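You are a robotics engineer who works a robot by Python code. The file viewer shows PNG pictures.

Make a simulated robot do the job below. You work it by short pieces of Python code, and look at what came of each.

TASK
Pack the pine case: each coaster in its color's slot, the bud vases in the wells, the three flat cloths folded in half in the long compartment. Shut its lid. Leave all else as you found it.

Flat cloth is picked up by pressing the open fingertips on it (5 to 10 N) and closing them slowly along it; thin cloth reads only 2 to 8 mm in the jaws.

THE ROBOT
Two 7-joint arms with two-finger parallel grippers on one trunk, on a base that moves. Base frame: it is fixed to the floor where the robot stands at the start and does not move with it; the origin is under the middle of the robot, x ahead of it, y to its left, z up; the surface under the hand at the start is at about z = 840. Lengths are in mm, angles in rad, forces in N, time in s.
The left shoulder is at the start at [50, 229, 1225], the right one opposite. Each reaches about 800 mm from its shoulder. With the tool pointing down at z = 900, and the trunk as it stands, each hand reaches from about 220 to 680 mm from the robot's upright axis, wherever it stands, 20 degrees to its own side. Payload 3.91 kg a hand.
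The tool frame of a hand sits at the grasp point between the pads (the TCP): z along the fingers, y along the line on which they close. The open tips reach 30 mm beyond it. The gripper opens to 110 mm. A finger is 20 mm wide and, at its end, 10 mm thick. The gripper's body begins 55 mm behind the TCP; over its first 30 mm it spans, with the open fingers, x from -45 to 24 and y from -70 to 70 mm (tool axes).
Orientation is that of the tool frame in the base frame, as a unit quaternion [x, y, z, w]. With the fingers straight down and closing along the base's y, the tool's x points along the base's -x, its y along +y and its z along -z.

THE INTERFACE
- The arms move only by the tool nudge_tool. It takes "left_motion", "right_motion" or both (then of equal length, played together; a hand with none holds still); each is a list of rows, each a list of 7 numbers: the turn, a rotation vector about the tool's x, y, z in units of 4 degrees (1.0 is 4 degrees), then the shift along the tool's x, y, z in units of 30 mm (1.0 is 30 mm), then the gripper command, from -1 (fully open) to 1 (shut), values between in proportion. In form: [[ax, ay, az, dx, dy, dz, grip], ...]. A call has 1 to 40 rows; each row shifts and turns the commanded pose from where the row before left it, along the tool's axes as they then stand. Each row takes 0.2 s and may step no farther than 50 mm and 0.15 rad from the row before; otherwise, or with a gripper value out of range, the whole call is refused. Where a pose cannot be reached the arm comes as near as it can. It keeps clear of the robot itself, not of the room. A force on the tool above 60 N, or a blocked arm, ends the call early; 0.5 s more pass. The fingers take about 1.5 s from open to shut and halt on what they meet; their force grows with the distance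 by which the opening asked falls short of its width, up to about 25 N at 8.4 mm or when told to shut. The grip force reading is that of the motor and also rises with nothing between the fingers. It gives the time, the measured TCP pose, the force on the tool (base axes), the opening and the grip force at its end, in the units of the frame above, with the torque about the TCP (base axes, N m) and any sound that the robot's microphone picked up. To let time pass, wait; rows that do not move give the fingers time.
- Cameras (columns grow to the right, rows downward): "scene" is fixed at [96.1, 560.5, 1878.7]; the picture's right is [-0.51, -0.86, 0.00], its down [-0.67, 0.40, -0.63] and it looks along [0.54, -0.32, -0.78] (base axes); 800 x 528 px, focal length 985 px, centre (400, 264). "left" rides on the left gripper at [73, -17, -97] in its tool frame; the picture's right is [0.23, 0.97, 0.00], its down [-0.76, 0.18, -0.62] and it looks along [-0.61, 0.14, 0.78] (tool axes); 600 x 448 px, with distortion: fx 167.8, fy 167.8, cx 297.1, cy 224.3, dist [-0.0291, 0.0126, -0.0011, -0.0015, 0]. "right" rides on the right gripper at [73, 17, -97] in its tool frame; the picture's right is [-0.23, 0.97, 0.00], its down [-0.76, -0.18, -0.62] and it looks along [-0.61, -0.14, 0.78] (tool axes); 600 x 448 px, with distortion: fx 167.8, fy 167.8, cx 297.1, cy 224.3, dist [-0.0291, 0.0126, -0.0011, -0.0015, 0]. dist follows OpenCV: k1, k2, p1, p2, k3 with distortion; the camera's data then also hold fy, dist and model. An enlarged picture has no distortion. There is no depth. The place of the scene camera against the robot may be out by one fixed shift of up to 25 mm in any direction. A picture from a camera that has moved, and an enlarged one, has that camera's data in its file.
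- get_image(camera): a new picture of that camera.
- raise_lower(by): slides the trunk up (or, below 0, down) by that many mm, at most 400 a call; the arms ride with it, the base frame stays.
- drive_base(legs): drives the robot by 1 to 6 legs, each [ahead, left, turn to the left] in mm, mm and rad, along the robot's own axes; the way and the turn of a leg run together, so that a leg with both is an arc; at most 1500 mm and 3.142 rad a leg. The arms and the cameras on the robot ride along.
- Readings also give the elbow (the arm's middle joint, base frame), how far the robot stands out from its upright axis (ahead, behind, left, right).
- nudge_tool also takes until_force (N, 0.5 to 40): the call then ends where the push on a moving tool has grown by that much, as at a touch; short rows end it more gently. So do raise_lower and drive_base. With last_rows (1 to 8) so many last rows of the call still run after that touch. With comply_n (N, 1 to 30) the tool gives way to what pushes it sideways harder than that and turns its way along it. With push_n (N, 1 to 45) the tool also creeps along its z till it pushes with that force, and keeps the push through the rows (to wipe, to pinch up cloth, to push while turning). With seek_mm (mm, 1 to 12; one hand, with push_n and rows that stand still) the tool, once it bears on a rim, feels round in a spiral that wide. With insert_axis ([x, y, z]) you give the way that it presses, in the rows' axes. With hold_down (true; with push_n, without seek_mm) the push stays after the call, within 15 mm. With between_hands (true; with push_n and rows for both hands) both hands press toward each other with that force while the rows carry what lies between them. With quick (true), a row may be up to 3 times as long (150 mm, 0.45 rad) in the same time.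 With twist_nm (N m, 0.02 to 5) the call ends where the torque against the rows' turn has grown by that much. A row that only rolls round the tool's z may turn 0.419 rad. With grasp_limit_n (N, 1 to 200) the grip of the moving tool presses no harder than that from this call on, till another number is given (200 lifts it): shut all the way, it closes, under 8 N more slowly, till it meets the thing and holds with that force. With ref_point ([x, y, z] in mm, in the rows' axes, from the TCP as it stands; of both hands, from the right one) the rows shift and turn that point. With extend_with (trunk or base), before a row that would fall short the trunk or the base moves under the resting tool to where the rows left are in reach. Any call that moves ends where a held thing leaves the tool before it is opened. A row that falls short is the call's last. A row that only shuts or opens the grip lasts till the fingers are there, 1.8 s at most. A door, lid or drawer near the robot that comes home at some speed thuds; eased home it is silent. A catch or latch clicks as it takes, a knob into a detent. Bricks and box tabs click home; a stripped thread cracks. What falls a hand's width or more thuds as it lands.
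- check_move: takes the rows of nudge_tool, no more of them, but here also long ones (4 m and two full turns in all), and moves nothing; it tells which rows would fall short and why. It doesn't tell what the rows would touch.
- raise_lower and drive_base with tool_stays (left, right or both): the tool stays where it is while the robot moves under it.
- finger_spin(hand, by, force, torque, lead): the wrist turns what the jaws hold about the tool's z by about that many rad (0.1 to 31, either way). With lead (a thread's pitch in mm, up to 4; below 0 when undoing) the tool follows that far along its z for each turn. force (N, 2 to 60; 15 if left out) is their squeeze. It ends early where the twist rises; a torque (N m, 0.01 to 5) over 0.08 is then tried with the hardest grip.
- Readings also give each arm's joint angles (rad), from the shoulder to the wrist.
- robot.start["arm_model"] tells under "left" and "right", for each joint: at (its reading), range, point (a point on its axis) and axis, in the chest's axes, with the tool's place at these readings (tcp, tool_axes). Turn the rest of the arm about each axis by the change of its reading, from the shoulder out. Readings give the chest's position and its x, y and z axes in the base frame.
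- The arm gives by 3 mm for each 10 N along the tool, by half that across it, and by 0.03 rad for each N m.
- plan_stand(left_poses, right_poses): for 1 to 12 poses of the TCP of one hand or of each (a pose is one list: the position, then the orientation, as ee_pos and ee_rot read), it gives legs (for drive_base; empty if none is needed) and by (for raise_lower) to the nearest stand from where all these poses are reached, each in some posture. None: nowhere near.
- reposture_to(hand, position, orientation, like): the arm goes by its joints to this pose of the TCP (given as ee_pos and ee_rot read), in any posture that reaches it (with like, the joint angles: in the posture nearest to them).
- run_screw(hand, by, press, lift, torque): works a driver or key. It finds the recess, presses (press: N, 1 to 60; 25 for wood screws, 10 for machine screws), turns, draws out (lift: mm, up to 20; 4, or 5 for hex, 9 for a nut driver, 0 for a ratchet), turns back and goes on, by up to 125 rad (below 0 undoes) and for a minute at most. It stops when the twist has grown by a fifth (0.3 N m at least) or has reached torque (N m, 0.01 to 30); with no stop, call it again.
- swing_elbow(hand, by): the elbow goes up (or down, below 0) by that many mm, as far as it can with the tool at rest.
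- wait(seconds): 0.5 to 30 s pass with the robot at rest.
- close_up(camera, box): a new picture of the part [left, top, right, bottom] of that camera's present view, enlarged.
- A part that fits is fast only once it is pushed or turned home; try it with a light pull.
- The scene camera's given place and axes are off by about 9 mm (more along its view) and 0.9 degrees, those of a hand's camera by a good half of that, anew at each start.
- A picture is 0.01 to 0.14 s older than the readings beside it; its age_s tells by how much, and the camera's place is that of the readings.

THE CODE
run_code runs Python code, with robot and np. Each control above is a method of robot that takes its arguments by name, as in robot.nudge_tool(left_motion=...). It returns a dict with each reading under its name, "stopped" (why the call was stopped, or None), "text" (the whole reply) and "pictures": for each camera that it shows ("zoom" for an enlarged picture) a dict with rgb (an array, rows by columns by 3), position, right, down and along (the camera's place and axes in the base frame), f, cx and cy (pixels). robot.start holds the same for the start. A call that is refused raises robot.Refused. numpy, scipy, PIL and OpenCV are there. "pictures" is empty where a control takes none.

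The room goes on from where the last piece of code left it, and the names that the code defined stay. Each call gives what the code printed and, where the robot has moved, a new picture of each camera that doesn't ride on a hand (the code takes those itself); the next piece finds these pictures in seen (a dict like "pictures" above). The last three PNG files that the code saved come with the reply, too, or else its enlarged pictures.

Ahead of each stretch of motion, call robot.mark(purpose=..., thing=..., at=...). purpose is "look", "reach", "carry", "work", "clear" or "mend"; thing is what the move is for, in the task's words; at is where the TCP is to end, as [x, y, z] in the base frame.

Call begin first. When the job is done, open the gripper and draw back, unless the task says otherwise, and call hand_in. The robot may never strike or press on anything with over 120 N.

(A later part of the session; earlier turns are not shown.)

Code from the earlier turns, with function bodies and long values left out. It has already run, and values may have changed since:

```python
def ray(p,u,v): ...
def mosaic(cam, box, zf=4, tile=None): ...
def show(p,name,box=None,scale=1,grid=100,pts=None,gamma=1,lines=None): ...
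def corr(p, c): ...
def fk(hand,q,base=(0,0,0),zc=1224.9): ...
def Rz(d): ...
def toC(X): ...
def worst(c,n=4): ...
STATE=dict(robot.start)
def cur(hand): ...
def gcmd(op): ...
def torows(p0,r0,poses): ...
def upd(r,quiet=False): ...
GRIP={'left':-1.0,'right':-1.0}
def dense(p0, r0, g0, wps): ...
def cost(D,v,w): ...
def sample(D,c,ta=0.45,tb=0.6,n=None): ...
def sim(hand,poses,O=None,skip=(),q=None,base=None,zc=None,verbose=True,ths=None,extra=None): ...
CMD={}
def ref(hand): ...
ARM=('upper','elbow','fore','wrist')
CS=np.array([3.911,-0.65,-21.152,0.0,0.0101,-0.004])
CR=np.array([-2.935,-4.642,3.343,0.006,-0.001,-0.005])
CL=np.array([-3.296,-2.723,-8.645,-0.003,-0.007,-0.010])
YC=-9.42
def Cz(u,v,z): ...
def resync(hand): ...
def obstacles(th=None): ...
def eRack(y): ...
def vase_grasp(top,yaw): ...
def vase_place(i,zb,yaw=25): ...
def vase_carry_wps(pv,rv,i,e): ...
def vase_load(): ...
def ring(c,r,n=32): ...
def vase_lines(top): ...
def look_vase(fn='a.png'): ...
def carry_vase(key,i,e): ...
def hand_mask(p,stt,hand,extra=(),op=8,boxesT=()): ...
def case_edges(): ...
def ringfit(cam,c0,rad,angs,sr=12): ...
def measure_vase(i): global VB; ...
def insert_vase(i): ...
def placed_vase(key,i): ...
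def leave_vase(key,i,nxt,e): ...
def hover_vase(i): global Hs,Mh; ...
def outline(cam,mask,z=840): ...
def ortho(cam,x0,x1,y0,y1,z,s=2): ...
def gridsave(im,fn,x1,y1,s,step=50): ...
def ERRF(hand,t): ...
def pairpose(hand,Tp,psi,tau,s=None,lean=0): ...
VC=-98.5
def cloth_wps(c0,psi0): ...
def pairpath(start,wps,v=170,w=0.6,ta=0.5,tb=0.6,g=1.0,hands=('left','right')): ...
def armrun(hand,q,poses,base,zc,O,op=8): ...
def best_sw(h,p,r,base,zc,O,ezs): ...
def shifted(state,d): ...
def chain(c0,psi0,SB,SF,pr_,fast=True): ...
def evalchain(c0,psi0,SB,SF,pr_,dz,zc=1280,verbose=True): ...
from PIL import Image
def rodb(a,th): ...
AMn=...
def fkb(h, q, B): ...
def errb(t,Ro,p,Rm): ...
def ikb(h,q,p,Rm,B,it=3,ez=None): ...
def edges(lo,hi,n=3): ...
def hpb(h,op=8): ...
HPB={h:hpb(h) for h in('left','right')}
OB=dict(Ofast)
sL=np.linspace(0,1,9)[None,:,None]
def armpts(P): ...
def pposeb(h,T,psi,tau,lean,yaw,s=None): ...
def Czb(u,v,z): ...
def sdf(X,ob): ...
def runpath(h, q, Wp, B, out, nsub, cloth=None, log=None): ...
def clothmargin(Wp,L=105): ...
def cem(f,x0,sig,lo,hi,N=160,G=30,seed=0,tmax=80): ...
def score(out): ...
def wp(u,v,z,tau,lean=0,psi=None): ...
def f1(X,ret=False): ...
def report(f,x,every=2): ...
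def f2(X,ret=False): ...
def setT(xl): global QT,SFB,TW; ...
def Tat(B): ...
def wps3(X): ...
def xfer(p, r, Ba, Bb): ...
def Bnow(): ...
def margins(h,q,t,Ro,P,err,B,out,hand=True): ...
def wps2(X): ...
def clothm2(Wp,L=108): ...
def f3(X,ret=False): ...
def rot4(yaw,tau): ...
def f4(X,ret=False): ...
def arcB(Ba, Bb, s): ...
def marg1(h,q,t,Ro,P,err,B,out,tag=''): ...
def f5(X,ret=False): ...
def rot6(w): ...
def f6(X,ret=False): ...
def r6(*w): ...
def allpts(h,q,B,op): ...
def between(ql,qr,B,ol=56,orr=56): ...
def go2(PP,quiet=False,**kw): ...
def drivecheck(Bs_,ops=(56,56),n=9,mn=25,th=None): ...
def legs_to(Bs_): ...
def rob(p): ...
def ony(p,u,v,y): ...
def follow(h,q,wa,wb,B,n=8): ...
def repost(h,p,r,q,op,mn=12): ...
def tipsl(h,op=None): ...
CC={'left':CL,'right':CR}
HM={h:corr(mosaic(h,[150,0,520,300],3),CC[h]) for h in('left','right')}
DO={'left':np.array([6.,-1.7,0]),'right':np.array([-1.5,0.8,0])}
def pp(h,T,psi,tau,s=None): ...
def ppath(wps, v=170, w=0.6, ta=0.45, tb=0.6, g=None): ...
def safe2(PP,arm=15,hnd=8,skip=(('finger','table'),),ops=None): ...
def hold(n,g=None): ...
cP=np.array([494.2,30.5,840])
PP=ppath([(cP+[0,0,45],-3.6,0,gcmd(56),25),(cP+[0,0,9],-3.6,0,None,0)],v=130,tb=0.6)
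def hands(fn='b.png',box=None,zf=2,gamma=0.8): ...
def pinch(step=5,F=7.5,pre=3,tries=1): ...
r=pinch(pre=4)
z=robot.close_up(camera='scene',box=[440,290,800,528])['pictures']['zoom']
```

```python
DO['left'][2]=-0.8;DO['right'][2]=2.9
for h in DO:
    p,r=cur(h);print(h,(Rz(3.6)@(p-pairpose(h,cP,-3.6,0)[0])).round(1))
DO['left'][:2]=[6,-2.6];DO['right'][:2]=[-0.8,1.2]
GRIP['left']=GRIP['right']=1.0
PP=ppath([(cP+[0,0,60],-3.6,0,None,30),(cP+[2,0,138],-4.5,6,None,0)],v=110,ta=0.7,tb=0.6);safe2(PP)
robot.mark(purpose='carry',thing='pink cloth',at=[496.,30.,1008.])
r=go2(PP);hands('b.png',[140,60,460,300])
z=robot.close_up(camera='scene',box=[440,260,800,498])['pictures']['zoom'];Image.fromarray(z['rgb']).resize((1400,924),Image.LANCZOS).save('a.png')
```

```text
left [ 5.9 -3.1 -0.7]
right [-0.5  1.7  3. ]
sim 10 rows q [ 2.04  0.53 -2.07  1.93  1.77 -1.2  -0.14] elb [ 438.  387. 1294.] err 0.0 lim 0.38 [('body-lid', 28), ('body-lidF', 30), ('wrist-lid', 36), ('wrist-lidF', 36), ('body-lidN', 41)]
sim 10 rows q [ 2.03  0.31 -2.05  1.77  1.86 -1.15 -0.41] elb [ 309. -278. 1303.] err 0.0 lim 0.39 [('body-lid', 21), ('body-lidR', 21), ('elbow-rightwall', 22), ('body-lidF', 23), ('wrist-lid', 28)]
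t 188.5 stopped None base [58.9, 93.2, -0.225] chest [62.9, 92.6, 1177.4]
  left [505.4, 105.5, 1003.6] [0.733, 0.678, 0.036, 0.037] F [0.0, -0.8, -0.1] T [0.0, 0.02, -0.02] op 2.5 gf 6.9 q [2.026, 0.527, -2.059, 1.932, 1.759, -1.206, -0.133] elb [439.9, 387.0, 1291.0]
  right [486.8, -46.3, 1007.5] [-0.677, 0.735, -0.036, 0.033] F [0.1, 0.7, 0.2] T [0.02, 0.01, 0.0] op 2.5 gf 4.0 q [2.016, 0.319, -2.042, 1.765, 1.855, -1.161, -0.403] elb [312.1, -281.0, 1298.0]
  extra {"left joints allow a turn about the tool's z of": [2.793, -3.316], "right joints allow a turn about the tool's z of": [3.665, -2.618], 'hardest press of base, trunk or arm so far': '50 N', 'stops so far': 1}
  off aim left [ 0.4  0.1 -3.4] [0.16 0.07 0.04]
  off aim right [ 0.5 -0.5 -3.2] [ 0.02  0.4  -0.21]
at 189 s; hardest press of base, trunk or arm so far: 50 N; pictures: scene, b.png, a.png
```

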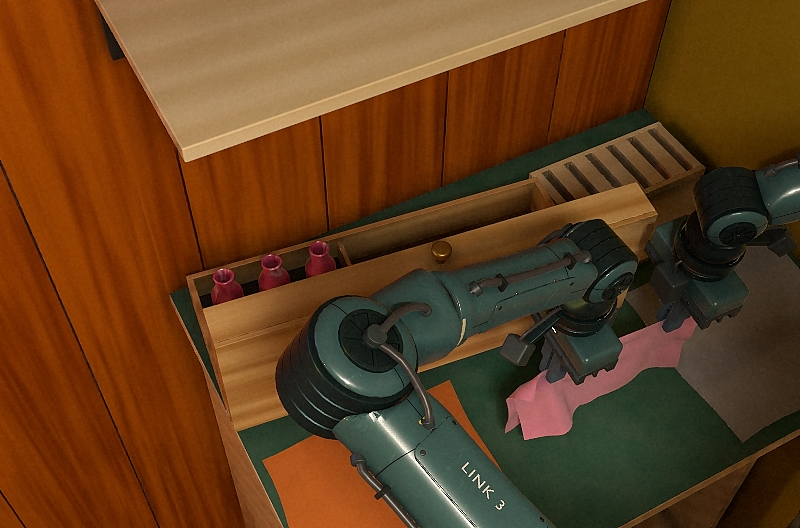

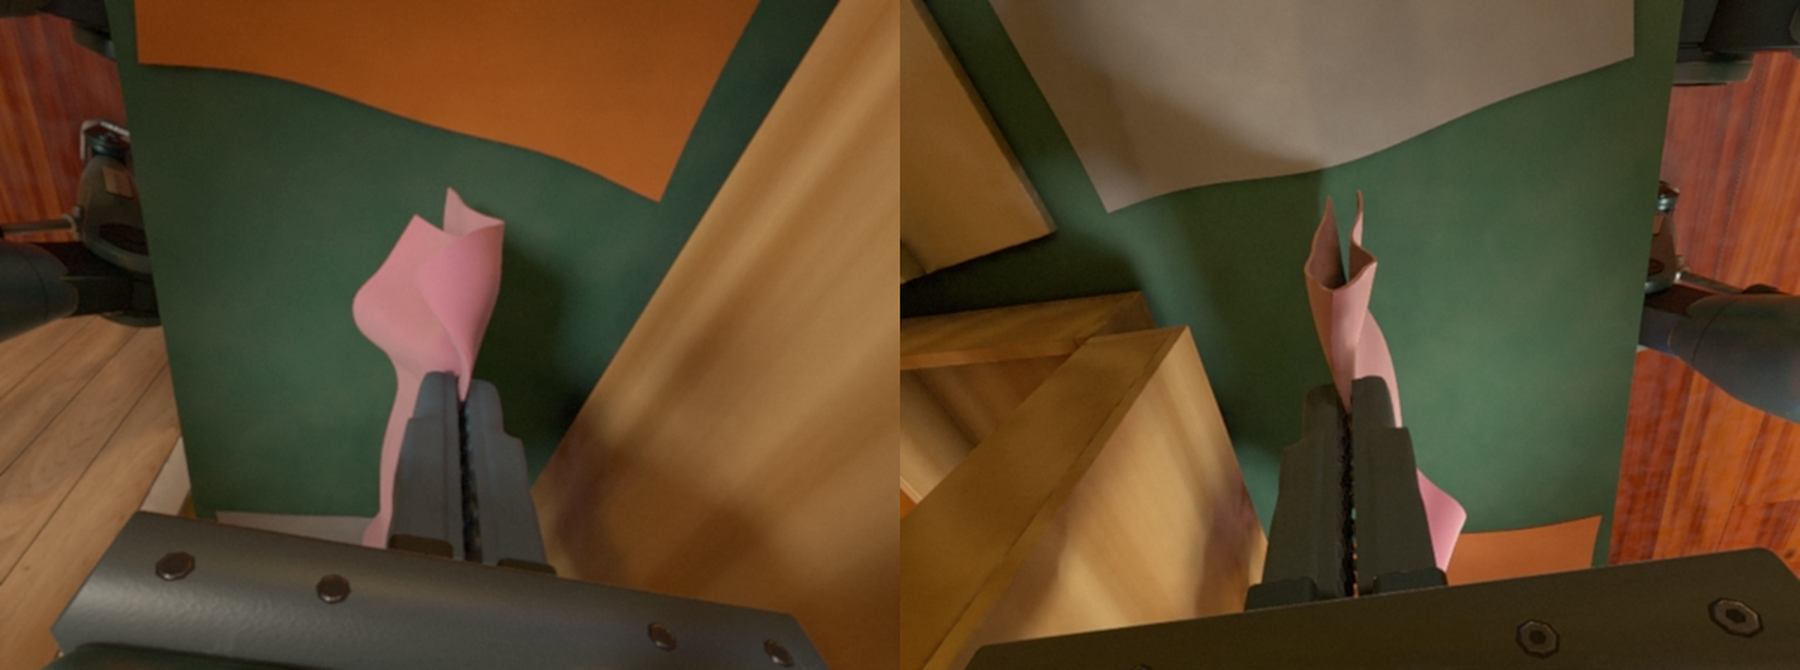

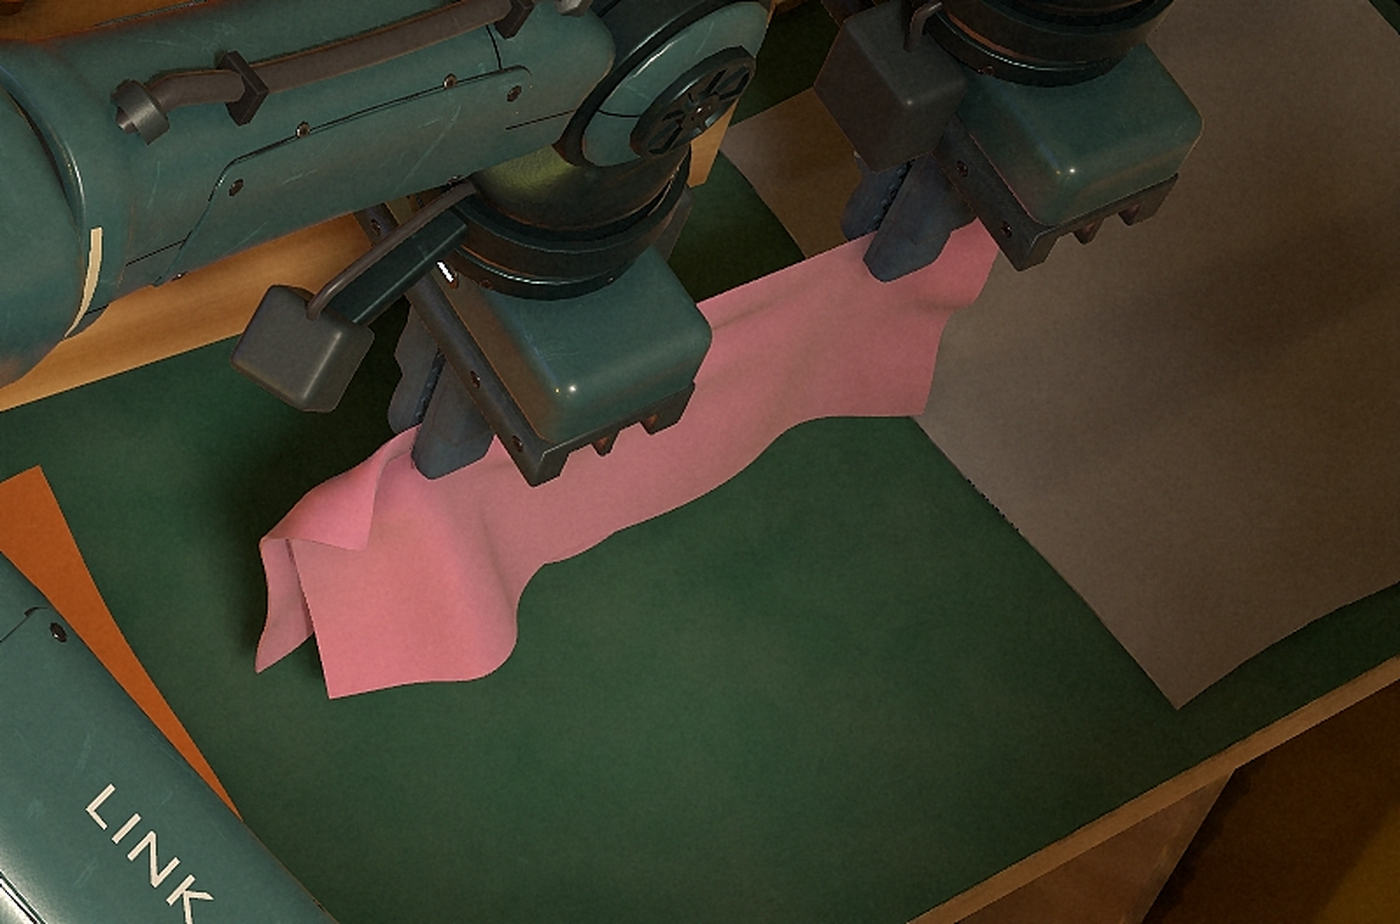

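```python
resync('left'); resync('right')
zs=corr(robot.close_up(camera='scene',box=[440,260,800,498])['pictures']['zoom'],CS);zl=corr(robot.close_up(camera='left',box=[140,60,460,300])['pictures']['zoom'],CL);zr=corr(robot.close_up(camera='right',box=[140,60,460,300])['pictures']['zoom'],CR)
def tri2(a,ua,b,ub):
    o1,d1=ray(a,*ua);o2,d2=ray(b,*ub);t=np.linalg.lstsq(np.c_[d1,-d2],o2-o1,rcond=None)[0];P1,P2=o1+d1*t[0],o2+d2*t[1];return ((P1+P2)/2).round(),np.linalg.norm(P1-P2).round(1)
k=1.75;m=1.5
print('L near',tri2(zs,(330/k,698/k),zl,(415/m,215/m)),'L far',tri2(zs,(258/k,672/k),zl,(450/m,187/m)),'dog',tri2(zs,(363/k,549/k),zl,(418/m,267/m)))
print('R near',tri2(zs,(922/k,414/k),zr,((1360-900)/m,190/m)))
for h in DO: p,r=cur(h);print(h,'tips',(p+r.apply([0,0,30])).round())
```

```text
L near (array([496., 135., 857.]), np.float64(3.1)) L far (array([510., 152., 866.]), np.float64(0.9)) dog (array([492., 140., 953.]), np.float64(4.0))
R near (array([482., -88., 862.]), np.float64(1.0))
left tips [508. 105. 974.]
right tips [490. -47. 978.]
at 190 s; hardest press of base, trunk or arm so far: 50 N; pictures: 690_zoom.png, 691_zoom.png, 692_zoom.png
```

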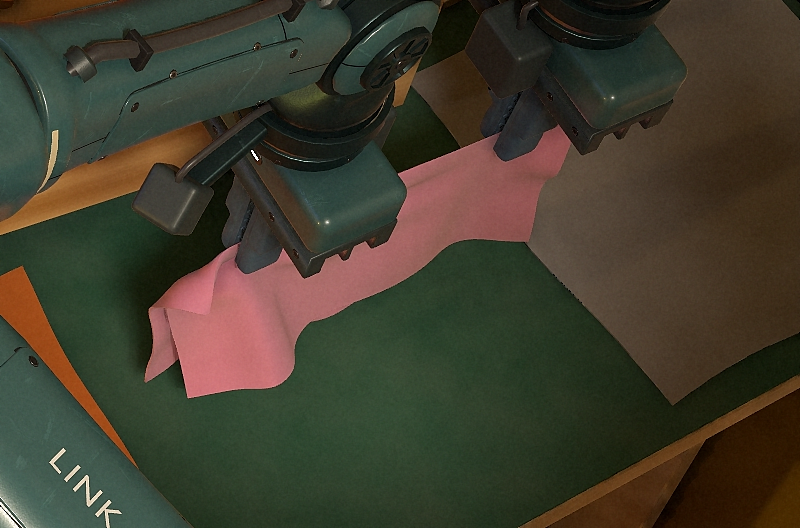

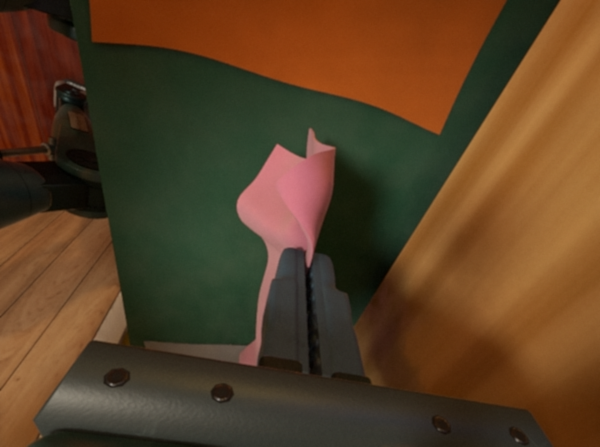

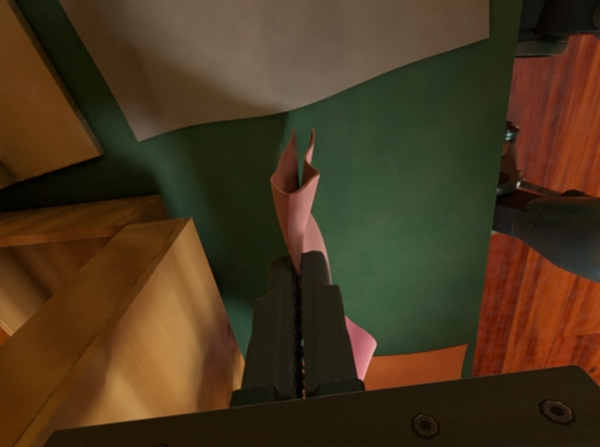

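```python
def ppath0(start,wps,v=170,w=0.6,ta=0.45,tb=0.6,g=1.0,s=None):
    Ds={h:dense(*(start[h] if isinstance(start,dict) else pp(h,*start)),g,[(*pp(h,a,b,c),gg,bl) for a,b,c,gg,bl in wps]) for h in('left','right')}
    c=np.max([cost(D,v,w) for D in Ds.values()],0);return {h:sample(D,c,ta,tb) for h,D in Ds.items()}
def laywps(dz=0):
    return [(Cz(112,-126,1146),YC,59,None,45),(Cz(150,VC-2,1030),YC,36,None,40),(Cz(168,VC,964+dz),YC,21,None,10),(Cz(128,VC,946+dz),YC,11,None,20),(Cz(84,VC,914+dz),YC,-3,None,20),(Cz(50,VC,876+dz),YC,-15,None,10),(Cz(43,VC,860+dz),YC,-17,None,0)]
ITEMS={'items':OB['items']};ERRF=lambda hand,t:np.array([0,0,0.])
def arun(h,q,poses,B,op=3):
    Q,W,E,lim,li=armrun(h,q,poses,B[:3],B[3],obstacles(),op);W={k:v for k,v in W.items()}
    return Q[-1],f"elb {fk(h,Q[-1],B[:3],B[3])[2][3].round()} err {E:.1f} lim {lim:.2f}{li} arm {worst({k:v for k,v in W.items() if k[0] in ARM},3)} hand {worst({k:v for k,v in W.items() if k[0] not in ARM},2)}"
B1=Bnow();Tw=Tat(B1[None])[0];print(Tw.round(),toC(Tw[:3]).round())
PA=ppath0({h:ref(h) for h in DO},[(Tw[:3],Tw[3],Tw[4],None,0)],v=250,w=1);PB=ppath0((TW[:3],TW[3],TW[4]),laywps(),v=200,w=0.8)
for h in('left','right'):
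    for sw in(0,20,35):
        q=np.array(STATE[h+'_joint angles']);p,r=cur(h);e=fk(h,q,B1[:3],B1[3])[2][3][2];q=ikb(h,q[None],p[None],r.as_matrix()[None],B1[None],8,ez=np.array([e+sw]))[0][0]
        q,t1=arun(h,q,PA[h],B1);q,t2=arun(h,q,PB[h],SFB);print(h,sw,'\n  ',t1,'\n  ',t2)
```

```text
[ 541.   35. 1203.  -14.   60.    0.] [ -98. -159.  303.]
left 0 
   elb [ 359.  447. 1371.] err 0.0 lim 0.26(4, 8) arm [('wrist-lid', 112), ('wrist-lidF', 112), ('fore-lid', 120)] hand [('body-lid', 31), ('body-lidF', 31)] 
   elb [ 591.  335. 1202.] err 0.0 lim 0.27(4, 1) arm [('fore-lidF', 9), ('fore-knob', 23), ('elbow-bracketL', 23)] hand [('body-shelf', 25), ('finger-caseN', 29)]
left 20 
   elb [ 341.  440. 1393.] err 0.0 lim 0.26(4, 8) arm [('wrist-lid', 112), ('wrist-lidF', 112), ('fore-lid', 120)] hand [('body-lid', 31), ('body-lidF', 31)] 
   elb [ 592.  328. 1213.] err 0.0 lim 0.26(3, 6) arm [('fore-lidF', 13), ('elbow-bracketL', 22), ('fore-knob', 22)] hand [('body-shelf', 25), ('finger-caseN', 29)]
left 35 
   elb [ 324.  431. 1411.] err 0.0 lim 0.26(4, 8) arm [('wrist-lid', 112), ('wrist-lidF', 112), ('fore-lid', 120)] hand [('body-lid', 31), ('body-lidF', 31)] 
   elb [ 592.  322. 1221.] err 0.0 lim 0.17(3, 6) arm [('fore-shelf', 16), ('fore-lidF', 17), ('elbow-shelf', 18)] hand [('body-shelf', 25), ('finger-caseN', 29)]
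right 0 
   elb [ 214. -243. 1428.] err 0.0 lim 0.40(1, 8) arm [('elbow-rightwall', 20), ('upper-rightwall', 30), ('fore-rightwall', 30)] hand [('body-lid', 26), ('body-lidF', 26)] 
   elb [ 535. -211. 1175.] err 0.0 lim 0.39(2, 14) arm [('fore-lidF', 18), ('fore-lidR', 18), ('elbow-rightwall', 30)] hand [('finger-caseN', 22), ('body-shelf', 29)]
right 20 
   elb [ 189. -218. 1450.] err 0.0 lim 0.27(1, 8) arm [('elbow-rightwall', 33), ('upper-rightwall', 43), ('fore-rightwall', 43)] hand [('body-lid', 26), ('body-lidF', 26)] 
   elb [ 536. -205. 1186.] err 0.0 lim 0.29(1, 1) arm [('fore-lidF', 19), ('fore-lidR', 19), ('fore-shelf', 30)] hand [('finger-caseN', 22), ('body-shelf', 29)]
right 35 
   elb [ 167. -191. 1465.] err 0.0 lim 0.16(1, 8) arm [('elbow-rightwall', 45), ('upper-rightwall', 55), ('fore-rightwall', 55)] hand [('body-lid', 26), ('body-lidF', 26)] 
   elb [ 536. -200. 1194.] err 0.0 lim 0.19(1, 1) arm [('fore-lidF', 20), ('fore-lidR', 20), ('fore-shelf', 28)] hand [('finger-caseN', 22), ('body-shelf', 29)]
at 190 s; hardest press of base, trunk or arm so far: 50 N; pictures: none, as the robot has not moved
```

```python
B1=Bnow();ims=[]
for h,box in(('left',[0,0,200,300]),('right',[400,0,600,300])):
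    c=corr(mosaic(h,box,3),CC[h]);HM[h]=c
    def W_(x,y,z): return Rz(np.degrees(B1[2]))@np.array([x,y,0])+[B1[0],B1[1],z]
    ln=[np.array([W_(x,0,z) for z in(600,700,800,840,900,1000)]) for x in(60,110,160)]+[np.array([W_(x,0,z) for x in(40,160)]) for z in(700,815,840,900,1000)]
    show(c,'t.png',scale=1.3,gamma=0.5,lines=ln,grid=100);ims.append(np.array(Image.open('t.png')))
H_=min(i.shape[0] for i in ims);Image.fromarray(np.hstack([i[:H_] for i in ims])).save('a.png');print(ims[0].shape)
```

```text
(1173, 802, 3)
at 190 s; hardest press of base, trunk or arm so far: 50 N; pictures: t.png, a.png
```

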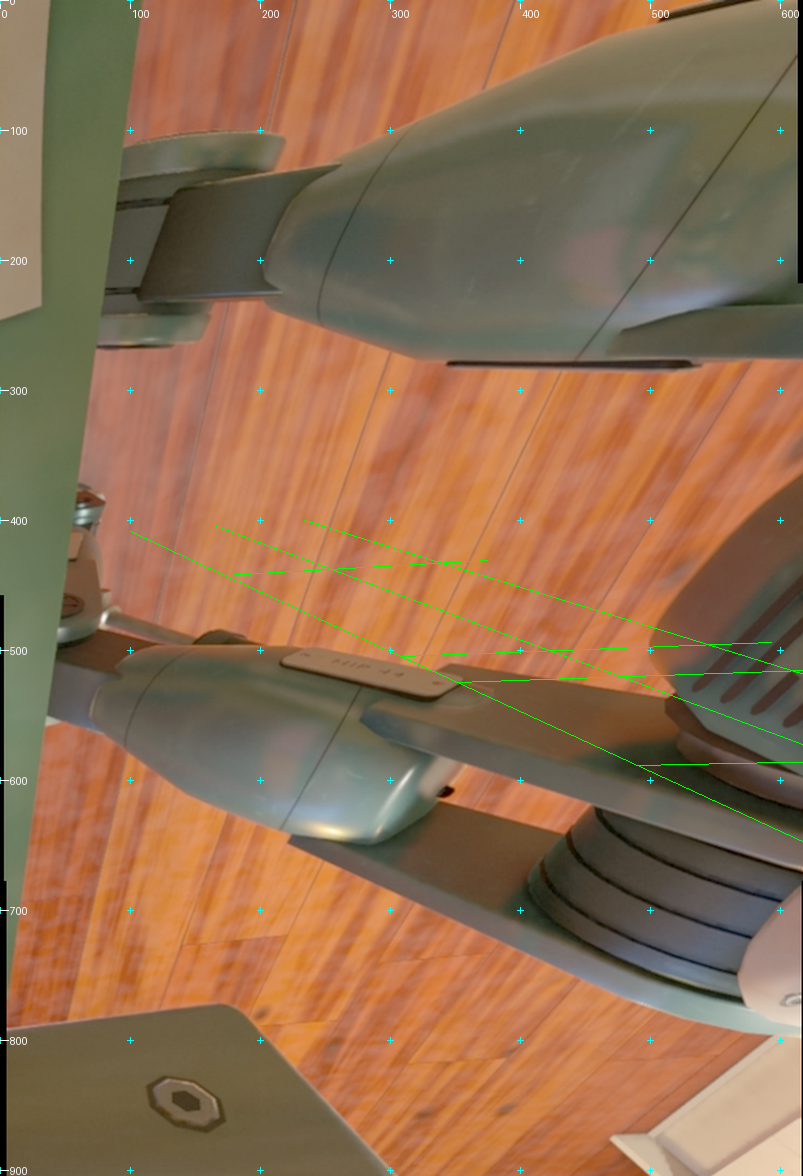

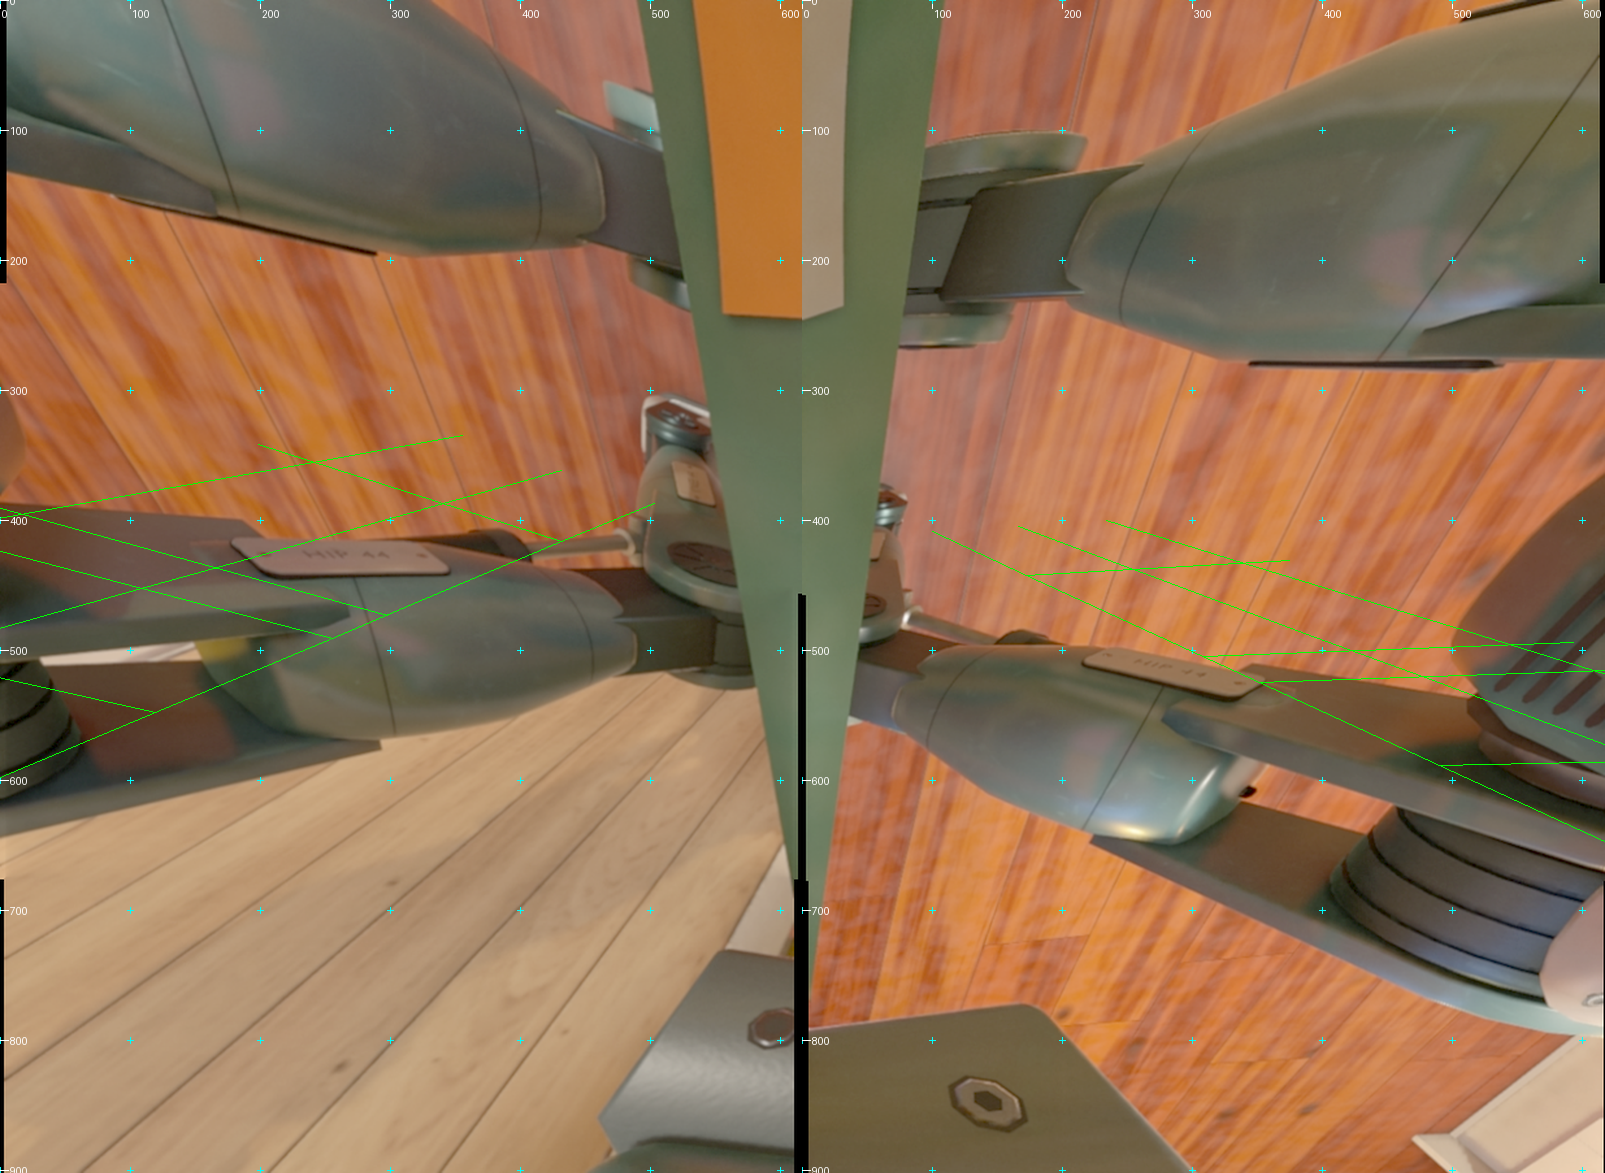

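```python
OB['bracketL']=obstacles()['bracketL']
def margins(h,q,t,Ro,P,err,B,out,hand=True):
    def put(k,v): out[h[0]+k]=np.minimum(out.get(h[0]+k,1e9),v)
    X,_=armpts(P);X=X.astype(np.float32);rg=AMn[h]['rg'];rad=np.r_[[46]*5,58,47,45,44,43,42,41,40,39,38,37,44]
    put('shelf',(np.minimum(sdf(X,OB['shelf']),sdf(X,OB['bracketL'])+5)-rad).min(1)-26);put('lid',(np.minimum(sdf(X,OB['lidF']),sdf(X,OB['knob']))-rad).min(1)-18)
    put('wall',(np.minimum(sdf(X,OB['rightwall']),sdf(X,OB['backwall']))-rad).min(1)-20)
    m=np.minimum(q-rg[:,0],rg[:,1]-q);m[:,3]=np.minimum(q[:,3]-0.25,rg[3,1]-q[:,3]);put('lim',(m.min(1)-0.24)*150);put('err',40-20*err)
    Y=(X[:,5:]-B[:,None,[0,1,3]])@rodb([0,0,1],B[:,2]);d=np.abs(Y)-[130,160,450];d=np.linalg.norm(np.maximum(d,0),axis=-1)-rad[5:]
    put('self',d.min(1)-30)
    if hand:
        H=(HPB[h]@Ro.transpose(0,2,1)+t[:,None]).astype(np.float32)
        put('hlid',np.minimum(np.minimum(sdf(H,OB['lidF']),sdf(H,OB['lid'])),sdf(H,OB['knob'])).min(1)-15);put('hshelf',sdf(H[:,60:],OB['shelf']).min(1)-18)
def moveW(Wp,Ba,Bb):
    d=Bb[:,2]-Ba[:,2];z=((Wp[:,0]-Ba[:,0])+1j*(Wp[:,1]-Ba[:,1]))*np.exp(1j*d);o=Wp.copy();o[:,0]=Bb[:,0]+z.real;o[:,1]=Bb[:,1]+z.imag;o[:,2]+=Bb[:,3]-Ba[:,3];o[:,3]+=np.degrees(d);return o
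W0=np.r_[cP+[2,0,135],-4.5,6,0]
def wps7(X):
    o=np.ones(len(X))
    return np.stack([wp(X[:,5],X[:,6],X[:,7],X[:,8]),wp(X[:,9],(VC+X[:,6])/2-5,X[:,10],X[:,11]),wp(X[:,12],VC-2,X[:,13],X[:,14]),wp(168*o,VC,964,X[:,15]),wp(128*o,VC,946,X[:,16]),wp(84*o,VC,914,X[:,17]),wp(43*o,VC,860,X[:,18])],1)
def f7(X,ret=False):
    N=len(X);Ba=np.tile(B1,(N,1));B=np.c_[X[:,0],X[:,1],np.radians(X[:,2]),Ba[:,3]];Wp=wps7(X);Ta=moveW(Wp[:,0],B,Ba);out={};logs={}
    for j,h in enumerate(('left','right')):
        q=np.tile(STATE[h+'_joint angles'],(N,1));t,Ro,P,A=fkb(h,q,Ba);q=ikb(h,q,t,Ro,Ba,4,ez=P[:,3,2]+X[:,3+j])[0];logs[h]=[]
        q=runpath(h,q,np.stack([np.tile(W0,(N,1)),Ta],1),Ba,out,[5]);t,Ro,P,A=fkb(h,q,B);margins(h,q,t,Ro,P,np.zeros(N),B,out);logs[h].append((Wp[0,0],q[0],P[0,3],P[0,5]))
        runpath(h,q,Wp,B,out,[2,3,2,1,1,2],log=logs[h] if ret else None)
    if ret: return out,logs
    return score(out)-0.08*np.abs(X[:,3:5]).sum(1)
x0=[215,45,-8,0,0, 50,-142,1205,60, 112,1146,59, 150,1030,36, 21,11,-3,-18]
lo=[150,25,-25,0,0, -10,-150,1205,40, 20,1050,20, 100,1000,15, 10,-5,-20,-24];hi=[226,150,10,0,0, 110,-138,1230,66, 150,1200,66, 170,1100,60, 36,25,15,-10]
sg=[8,12,4,8,8, 15,4,5,4, 15,15,5, 10,15,5, 4,4,4,3]
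report(f7,np.array(x0,float),20);x7=cem(f7,x0,sg,lo,hi,N=120,G=70,tmax=70);report(f7,x7,2)
```

```text
[215, 45, -8, 0, 0, 50, -142, 1205, 60, 112, 1146, 59, 150, 1030, 36, 21, 11, -3, -18]
[(-6, 'llid'), (-3, 'lshelf'), (-2, 'llim'), (-2, 'rwall'), (0, 'lhshelf'), (4, 'rlid'), (6, 'rshelf'), (18, 'lhlid'), (21, 'rlim'), (25, 'rhlid')]
  l uvz [  50. -142.] 1205.0 tau 60.0 q [ 2.51  0.7  -2.    2.29  1.16 -1.24  0.09] elb [ 475.  427. 1373.] wr [ 514.  135. 1315.]
  r uvz [  50. -142.] 1205.0 tau 60.0 q [ 2.59  0.27 -2.01  2.11  1.31 -1.23  0.33] elb [ 389. -278. 1430.] wr [ 489.  -19. 1315.]
gens 70 best -12.7
[215, 25, -7, 0, 0, 95, -138, 1205, 66, 130, 1148, 57, 148, 1054, 45, 20, 21, 3, -21]
[(-2, 'llid'), (0, 'rwall'), (4, 'lshelf'), (5, 'llim'), (7, 'rlid'), (9, 'lhshelf'), (9, 'rshelf'), (15, 'rlim'), (17, 'rhlid'), (19, 'lhlid')]
  l uvz [  95. -138.] 1205.0 tau 66.0 q [ 2.44  0.74 -2.07  2.24  0.94 -1.16  0.09] elb [ 480.  420. 1355.] wr [ 549.  133. 1294.]
  l uvz [ 130. -123.] 1148.0 tau 57.0 q [ 2.33  0.72 -2.13  2.1   0.99 -1.04 -0.02] elb [ 500.  414. 1337.] wr [ 602.  139. 1267.]
  l uvz [ 142. -108.] 1085.0 tau 49.0 q [ 2.23  0.72 -2.19  2.02  1.04 -0.97 -0.09] elb [ 516.  411. 1318.] wr [ 635.  149. 1229.]
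  l uvz [ 158. -100.] 1009.0 tau 33.0 q [ 2.11  0.62 -2.24  1.77  1.38 -0.89 -0.38] elb [ 544.  383. 1300.] wr [ 698.  148. 1194.]
  l uvz [128. -98.] 946.0 tau 21.0 q [ 2.03  0.58 -2.29  1.72  1.56 -0.89 -0.49] elb [ 557.  371. 1284.] wr [ 709.  147. 1152.]
  l uvz [ 64. -98.] 887.0 tau -9.0 q [ 1.85  0.49 -2.25  1.47  2.02 -1.18 -0.85] elb [ 581.  342. 1242.] wr [ 756.  139. 1105.]
  r uvz [  95. -138.] 1205.0 tau 66.0 q [ 2.52  0.18 -2.08  2.    1.15 -1.21  0.4 ] elb [ 415. -270. 1423.] wr [ 523.  -20. 1294.]
  r uvz [ 130. -123.] 1148.0 tau 57.0 q [ 2.37  0.13 -2.12  1.83  1.21 -1.12  0.3 ] elb [ 454. -258. 1393.] wr [ 577.  -14. 1267.]
  r uvz [ 142. -108.] 1085.0 tau 49.0 q [ 2.24  0.07 -2.14  1.72  1.27 -1.07  0.24] elb [ 484. -244. 1361.] wr [ 609.   -4. 1229.]
  r uvz [ 158. -100.] 1009.0 tau 33.0 q [ 2.04  0.03 -2.14  1.46  1.52 -1.02 -0.07] elb [ 516. -236. 1308.] wr [ 673.   -6. 1194.]
  r uvz [128. -98.] 946.0 tau 21.0 q [ 1.92  0.02 -2.14  1.4   1.66 -1.02 -0.17] elb [ 529. -234. 1274.] wr [ 683.   -7. 1151.]
  r uvz [ 64. -98.] 887.0 tau -9.0 q [ 1.69 -0.   -2.04  1.13  2.04 -1.28 -0.53] elb [ 544. -228. 1206.] wr [ 730.  -15. 1105.]
at 190 s; hardest press of base, trunk or arm so far: 50 N; pictures: none, as the robot has not moved
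```

```python
SFB=np.array([215,25,np.radians(-7),1177.5]);TW=wp(92*np.ones(1),-138,1209,66)[0]
def laywps(dz=0):
    return [(Cz(130,-122,1148),YC,57,None,40),(Cz(150,VC-2,1050),YC,43,None,40),(Cz(168,VC,966+dz),YC,22,None,10),(Cz(128,VC,948+dz),YC,17,None,20),(Cz(86,VC,914+dz),YC,1,None,20),(Cz(56,VC,876+dz),YC,-15,None,10),(Cz(50,VC,860+dz),YC,-19,None,0)]
B1=Bnow();Tw=Tat(B1[None])[0];print(Tw.round(),toC(Tw[:3]).round())
via=Cz(-102,toC(Tw[:3])[1],1172)
PA=ppath([(via,Tw[3]+2,46,None,45),(Tw[:3],Tw[3],Tw[4],None,0)],v=150,w=0.55,ta=0.6,tb=0.7);PB=ppath0((TW[:3],TW[3],TW[4]),laywps(),v=200,w=0.8)
for h in('left','right'):
    q,t1=arun(h,np.array(STATE[h+'_joint angles']),PA[h],B1);q,t2=arun(h,q,PB[h],SFB);print(h,'\n  ',t1,'\n  ',t2)
print([toC(Tat(arcB(B1[None],SFB[None],s))[0,:3]).round() for s in np.linspace(0,1,5)]);print(len(PA['left']))
```

```text
[ 577.   40. 1209.  -15.   66.    0.] [ -63. -148.  309.]
left 
   elb [ 369.  457. 1352.] err 0.0 lim 0.30(4, 13) arm [('wrist-lid', 106), ('wrist-lidF', 106), ('fore-lid', 114)] hand [('body-lid', 31), ('body-lidF', 31)] 
   elb [ 593.  322. 1198.] err 0.0 lim 0.31(4, 1) arm [('fore-lidF', 10), ('fore-knob', 23), ('elbow-bracketL', 25)] hand [('body-shelf', 29), ('cam-items', 34)]
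right 
   elb [ 230. -222. 1425.] err 0.0 lim 0.43(1, 13) arm [('elbow-rightwall', 20), ('upper-rightwall', 30), ('fore-rightwall', 30)] hand [('body-lid', 26), ('body-lidR', 26)] 
   elb [ 547. -213. 1167.] err 0.0 lim 0.35(2, 14) arm [('fore-lidF', 26), ('fore-lidR', 26), ('fore-shelf', 30)] hand [('body-shelf', 25), ('finger-caseN', 29)]
[array([ -63., -148.,  309.]), array([ -24., -147.,  309.]), array([  14., -145.,  309.]), array([  53., -142.,  309.]), array([  92., -138.,  309.])]
13
at 190 s; hardest press of base, trunk or arm so far: 50 N; pictures: none, as the robot has not moved
```

```python
safe2(PA,arm=18,hnd=15)
robot.mark(purpose='carry',thing='pink cloth',at=[float(v) for v in Cz(92,-138,1221)])
r=go2(PA);assert r['stopped'] is None
drivecheck([SFB],(3,3),mn=20);L=legs_to([SFB]);print(L)
r=upd(robot.drive_base(legs=L));CMD['left']=CMD['right']=None;print(Bnow(),np.degrees(Bnow()[2]));hands('b.png')
```

```text
sim 13 rows q [ 2.41  0.73 -2.03  2.22  0.94 -1.18  0.07] elb [ 369.  457. 1352.] err 0.0 lim 0.3 [('body-lid', 31), ('body-lidF', 31), ('finger-lid', 40), ('finger-lidF', 40), ('body-knob', 69)]
sim 13 rows q [ 2.54  0.19 -2.06  2.    1.17 -1.22  0.38] elb [ 230. -222. 1425.] err 0.0 lim 0.43 [('elbow-rightwall', 20), ('body-lid', 26), ('body-lidR', 26), ('body-lidF', 26), ('upper-rightwall', 30)]
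t 192.9 stopped None base [58.9, 93.2, -0.225] chest [62.9, 92.7, 1177.5]
  left [575.6, 118.2, 1220.3] [0.666, 0.509, 0.333, 0.433] F [0.0, 0.2, -1.3] T [-0.01, -0.15, -0.03] op 2.5 gf 7.1 q [2.407, 0.73, -2.032, 2.218, 0.934, -1.182, 0.073] elb [370.0, 455.9, 1351.9]
  right [529.5, -27.3, 1223.4] [-0.509, 0.667, -0.432, 0.332] F [0.0, 0.4, 0.4] T [0.02, 0.06, -0.03] op 2.5 gf 4.3 q [2.538, 0.19, -2.065, 2.007, 1.171, -1.223, 0.391] elb [230.1, -222.0, 1426.2]
  extra {"left joints allow a turn about the tool's z of": [3.316, -4.538], "right joints allow a turn about the tool's z of": [3.316, -3.491], 'hardest press of base, trunk or arm so far': '50 N', 'stops so far': 1}
  off aim left [-0.3 -0.  -0.1] [ 0.11 -0.22  0.05]
  off aim right [ 0.  -0.4 -0.7] [ 0.17 -0.04 -0.02]
drive [('r.body-shelf', 20), ('l.body-shelf', 23), ('r.elbow-rightwall', 34), ('l.wrist-shelf', 37), ('r.upper-rightwall', 44)]
[[161.5224629577911, -40.63765166508506, 0.10024867351929045]]
t 198.9 stopped stopped in leg 1: the robot was blocked (the scanner: something stands in the base's way); the commanded pose is now the measured one base [183.6, 42.0, -0.143] chest [184.2, 38.6, 1177.5]
  left [693.0, 105.3, 1220.4] [0.645, 0.535, 0.35, 0.419] F [0.1, 0.1, -1.2] T [0.0, -0.14, -0.03] op 2.5 gf 7.1 q [2.407, 0.731, -2.033, 2.22, 0.935, -1.182, 0.073] elb [460.9, 426.0, 1352.0]
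  right [658.6, -44.0, 1223.2] [-0.535, 0.646, -0.418, 0.349] F [-0.1, 0.4, 0.8] T [0.01, 0.1, -0.03] op 2.5 gf 4.0 q [2.538, 0.19, -2.065, 2.007, 1.171, -1.222, 0.389] elb [376.1, -261.9, 1425.0]
  extra {'hardest press of base, trunk or arm so far': '50 N', 'stops so far': 2, 'stopped in leg 1': "the robot was blocked (the scanner: something stands in the base's way); the commanded pose is now the measured one"}
[ 184.2     38.6     -0.142 1177.5  ] -8.140636304929965
at 199 s; hardest press of base, trunk or arm so far: 50 N; pictures: scene, b.png
```

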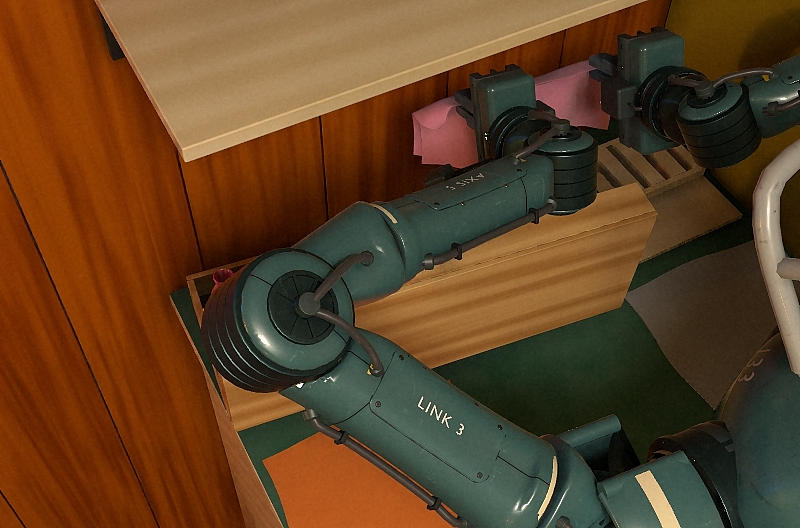

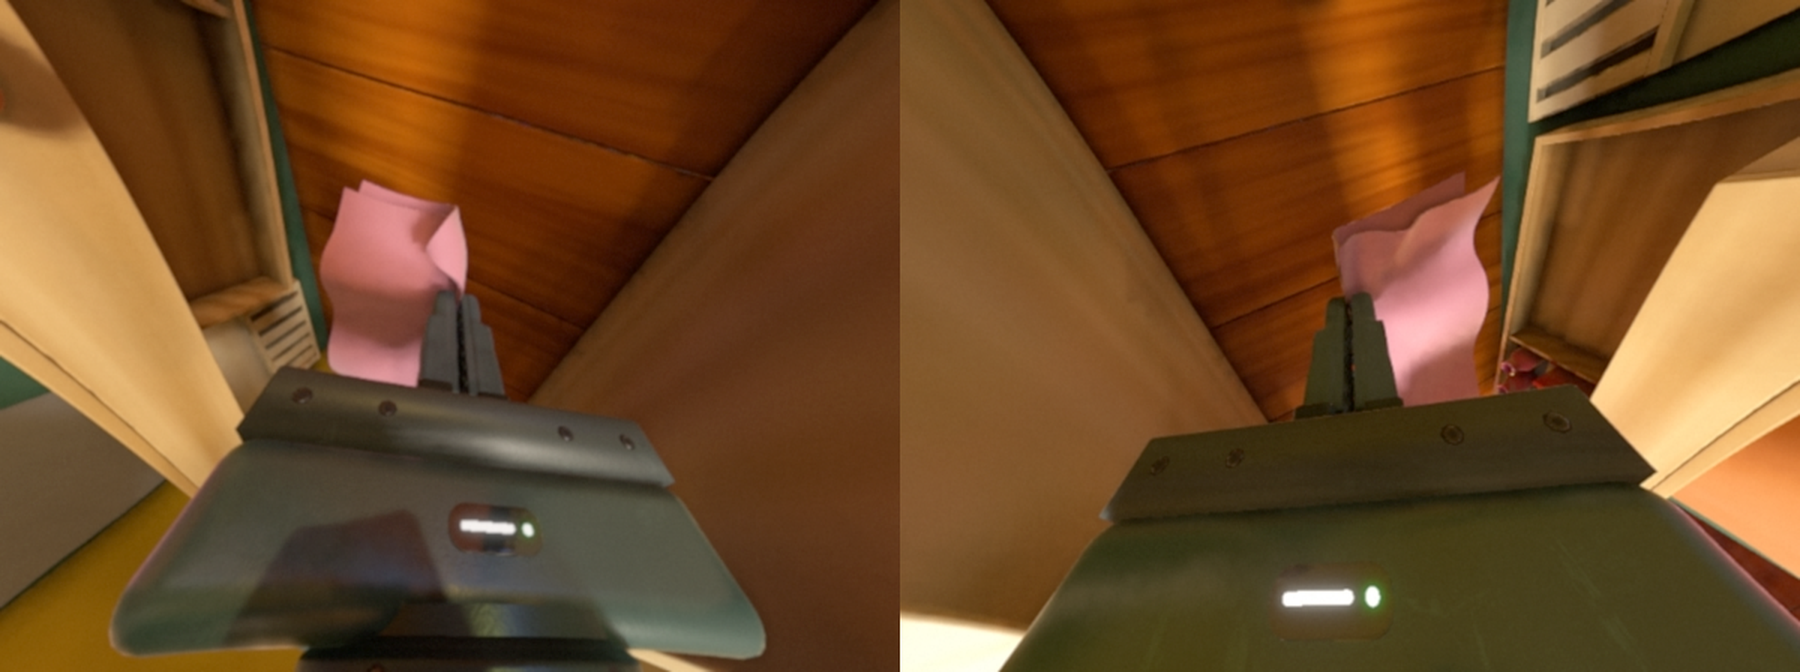

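```python
B1=Bnow()
def pairnow():
    T_=[];
    for h in('left','right'):
        p,r=ref(h);T_.append(p+r.apply([0,0,30]))
    d=T_[0]-T_[1];zz=ref('left')[1].apply([0,0,1])+ref('right')[1].apply([0,0,1]);ps=[np.degrees(np.arctan2(*(ref(h)[1].apply([-s,0,0])[:2]*[1,-1]))) for h,s in(('left',1),('right',-1))];psi=np.mean(ps)
    return np.r_[(T_[0]+T_[1])/2-Rz(psi)@(DO['left']+DO['right'])/2,psi,np.degrees(np.arctan2(zz@Rz(psi)[:,0],-zz[2])),0]
Wn=pairnow();print(Wn.round(1),toC(Wn[:3]).round())
def wps8(X):
    o=np.ones(len(X))
    return np.stack([np.tile(Wn,(len(X),1)),wp(X[:,3],-118,X[:,4],X[:,5]),wp(X[:,6],VC-2,X[:,7],X[:,8]),wp(168*o,VC,966,X[:,9]),wp(128*o,VC,948,X[:,10]),wp(86*o,VC,914,X[:,11]),wp(50*o,VC,860,X[:,12])],1)
def f8(X,ret=False):
    N=len(X);B=np.tile(B1,(N,1));B[:,3]+=X[:,2];Wp=wps8(X);out={};logs={}
    for j,h in enumerate(('left','right')):
        q=np.tile(STATE[h+'_joint angles'],(N,1));t,Ro,P,A=fkb(h,q,np.tile(B1,(N,1)));q,t,Ro,P,err=ikb(h,q,t,Ro,B,3);q,t,Ro,P,err=ikb(h,q,t,Ro,B,4,ez=P[:,3,2]+X[:,j]);margins(h,q,t,Ro,P,err,B,out);logs[h]=[(Wp[0,0],q[0],P[0,3],P[0,5])]
        runpath(h,q,Wp,B,out,[2,3,2,1,1,2],log=logs[h] if ret else None)
    if ret: return out,logs
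    return score(out)-0.03*np.abs(X[:,0:3]).sum(1)
def armpts(P):
    X=np.concatenate([P[:,1:2]+(P[:,3:4]-P[:,1:2])*sL[:,3:8],P[:,3:4],P[:,3:4]+(P[:,5:6]-P[:,3:4])*np.array([.1,.2,.26,.32,.38,.44,.5,.6,.72,.86])[None,:,None],P[:,5:6]],1)
    return X,np.r_[[48]*5,58,np.linspace(48,36,12)[1:-1],44]
x0=np.array([0,0,0, 130,1148,57, 150,1050,43, 22,17,1,-19.]);report(f8,x0,20)
sg=[12,12,10, 15,15,5, 10,15,5, 4,4,4,3]
for sw,tr in((0,0),(70,0),(70,60)):
    x8=cem(f8,x0,sg,[0,0,-tr, 20,1050,20, 100,1000,15, 5,-5,-20,-28],[sw,sw,tr, 150,1200,66, 170,1100,60, 36,25,15,-10],N=100,G=35,tmax=25);report(f8,x8,11)
```

```text
[ 700.3   26.8 1208.6  -10.6   66.1    0. ] [  61. -140.  309.]
[0, 0, 0, 130, 1148, 57, 150, 1050, 43, 22, 17, 1, -19]
[(-17, 'rlid'), (-14, 'llid'), (1, 'rlim'), (4, 'lshelf'), (6, 'lhshelf'), (7, 'llim'), (10, 'rshelf'), (22, 'lhlid'), (22, 'rwall'), (23, 'rhlid')]
  l uvz [  61. -140.] 1209.0 tau 66.0 q [ 2.41  0.73 -2.03  2.22  0.94 -1.18  0.07] elb [ 461.  426. 1352.] wr [ 522.  137. 1297.]
  r uvz [  61. -140.] 1209.0 tau 66.0 q [ 2.54  0.19 -2.06  2.01  1.17 -1.22  0.39] elb [ 376. -262. 1425.] wr [ 488.  -12. 1301.]
gens 35 best -16.6
[0, 0, 0, 150, 1136, 66, 170, 1009, 40, 15, 20, 1, -14]
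[(-9, 'rlid'), (-8, 'llid'), (6, 'lhshelf'), (7, 'llim'), (9, 'rlim'), (20, 'lerr'), (20, 'lshelf'), (22, 'rwall'), (23, 'lhlid'), (23, 'rerr')]
  l uvz [  61. -140.] 1209.0 tau 66.0 q [ 2.41  0.73 -2.03  2.22  0.94 -1.18  0.07] elb [ 461.  426. 1352.] wr [ 522.  137. 1297.]
  l uvz [ 50. -98.] 860.0 tau -14.0 q [ 1.73  0.4  -2.23  1.23  2.1  -1.27 -0.97] elb [ 568.  322. 1211.] wr [ 762.  138. 1073.]
  r uvz [  61. -140.] 1209.0 tau 66.0 q [ 2.54  0.19 -2.06  2.01  1.17 -1.22  0.39] elb [ 376. -262. 1425.] wr [ 488.  -12. 1301.]
  r uvz [ 50. -98.] 860.0 tau -14.0 q [ 1.57 -0.1  -2.05  0.83  2.1  -1.38 -0.73] elb [ 512. -191. 1169.] wr [ 737.  -16. 1073.]
gens 35 best -16.6
[0, 0, 0, 150, 1135, 66, 166, 1063, 51, 22, 6, 10, -14]
[(-9, 'rlid'), (-8, 'llid'), (6, 'lhshelf'), (6, 'llim'), (9, 'rlim'), (21, 'lshelf'), (22, 'lhlid'), (22, 'rwall'), (25, 'rhlid'), (26, 'lerr')]
  l uvz [  61. -140.] 1209.0 tau 66.0 q [ 2.41  0.73 -2.03  2.22  0.94 -1.18  0.07] elb [ 461.  426. 1352.] wr [ 522.  137. 1297.]
  l uvz [ 50. -98.] 860.0 tau -14.0 q [ 1.73  0.4  -2.23  1.23  2.1  -1.27 -0.97] elb [ 568.  323. 1210.] wr [ 762.  138. 1074.]
  r uvz [  61. -140.] 1209.0 tau 66.0 q [ 2.54  0.19 -2.06  2.01  1.17 -1.22  0.39] elb [ 376. -262. 1425.] wr [ 488.  -12. 1301.]
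  r uvz [ 50. -98.] 860.0 tau -14.0 q [ 1.57 -0.1  -2.04  0.83  2.1  -1.39 -0.73] elb [ 512. -191. 1169.] wr [ 737.  -16. 1074.]
gens 35 best -16.3
[0, 0, 14, 150, 1135, 66, 170, 1000, 37, 14, 19, 1, -14]
[(-9, 'rlid'), (-6, 'llid'), (4, 'llim'), (6, 'lhshelf'), (7, 'rlim'), (13, 'lshelf'), (22, 'lhlid'), (23, 'lerr'), (23, 'rhlid'), (24, 'rshelf')]
  l uvz [  61. -140.] 1209.0 tau 66.0 q [ 2.38  0.73 -2.05  2.24  0.89 -1.19  0.11] elb [ 466.  425. 1361.] wr [ 522.  137. 1297.]
  l uvz [ 50. -98.] 860.0 tau -14.0 q [ 1.7   0.39 -2.24  1.21  2.1  -1.25 -0.98] elb [ 570.  319. 1217.] wr [ 762.  138. 1073.]
  r uvz [  61. -140.] 1209.0 tau 66.0 q [ 2.52  0.18 -2.08  2.03  1.14 -1.23  0.43] elb [ 382. -259. 1436.] wr [ 488.  -12. 1301.]
  r uvz [ 50. -98.] 860.0 tau -14.0 q [ 1.54 -0.11 -2.06  0.81  2.09 -1.37 -0.74] elb [ 511. -188. 1174.] wr [ 737.  -16. 1073.]
at 199 s; hardest press of base, trunk or arm so far: 50 N; pictures: none, as the robot has not moved
```

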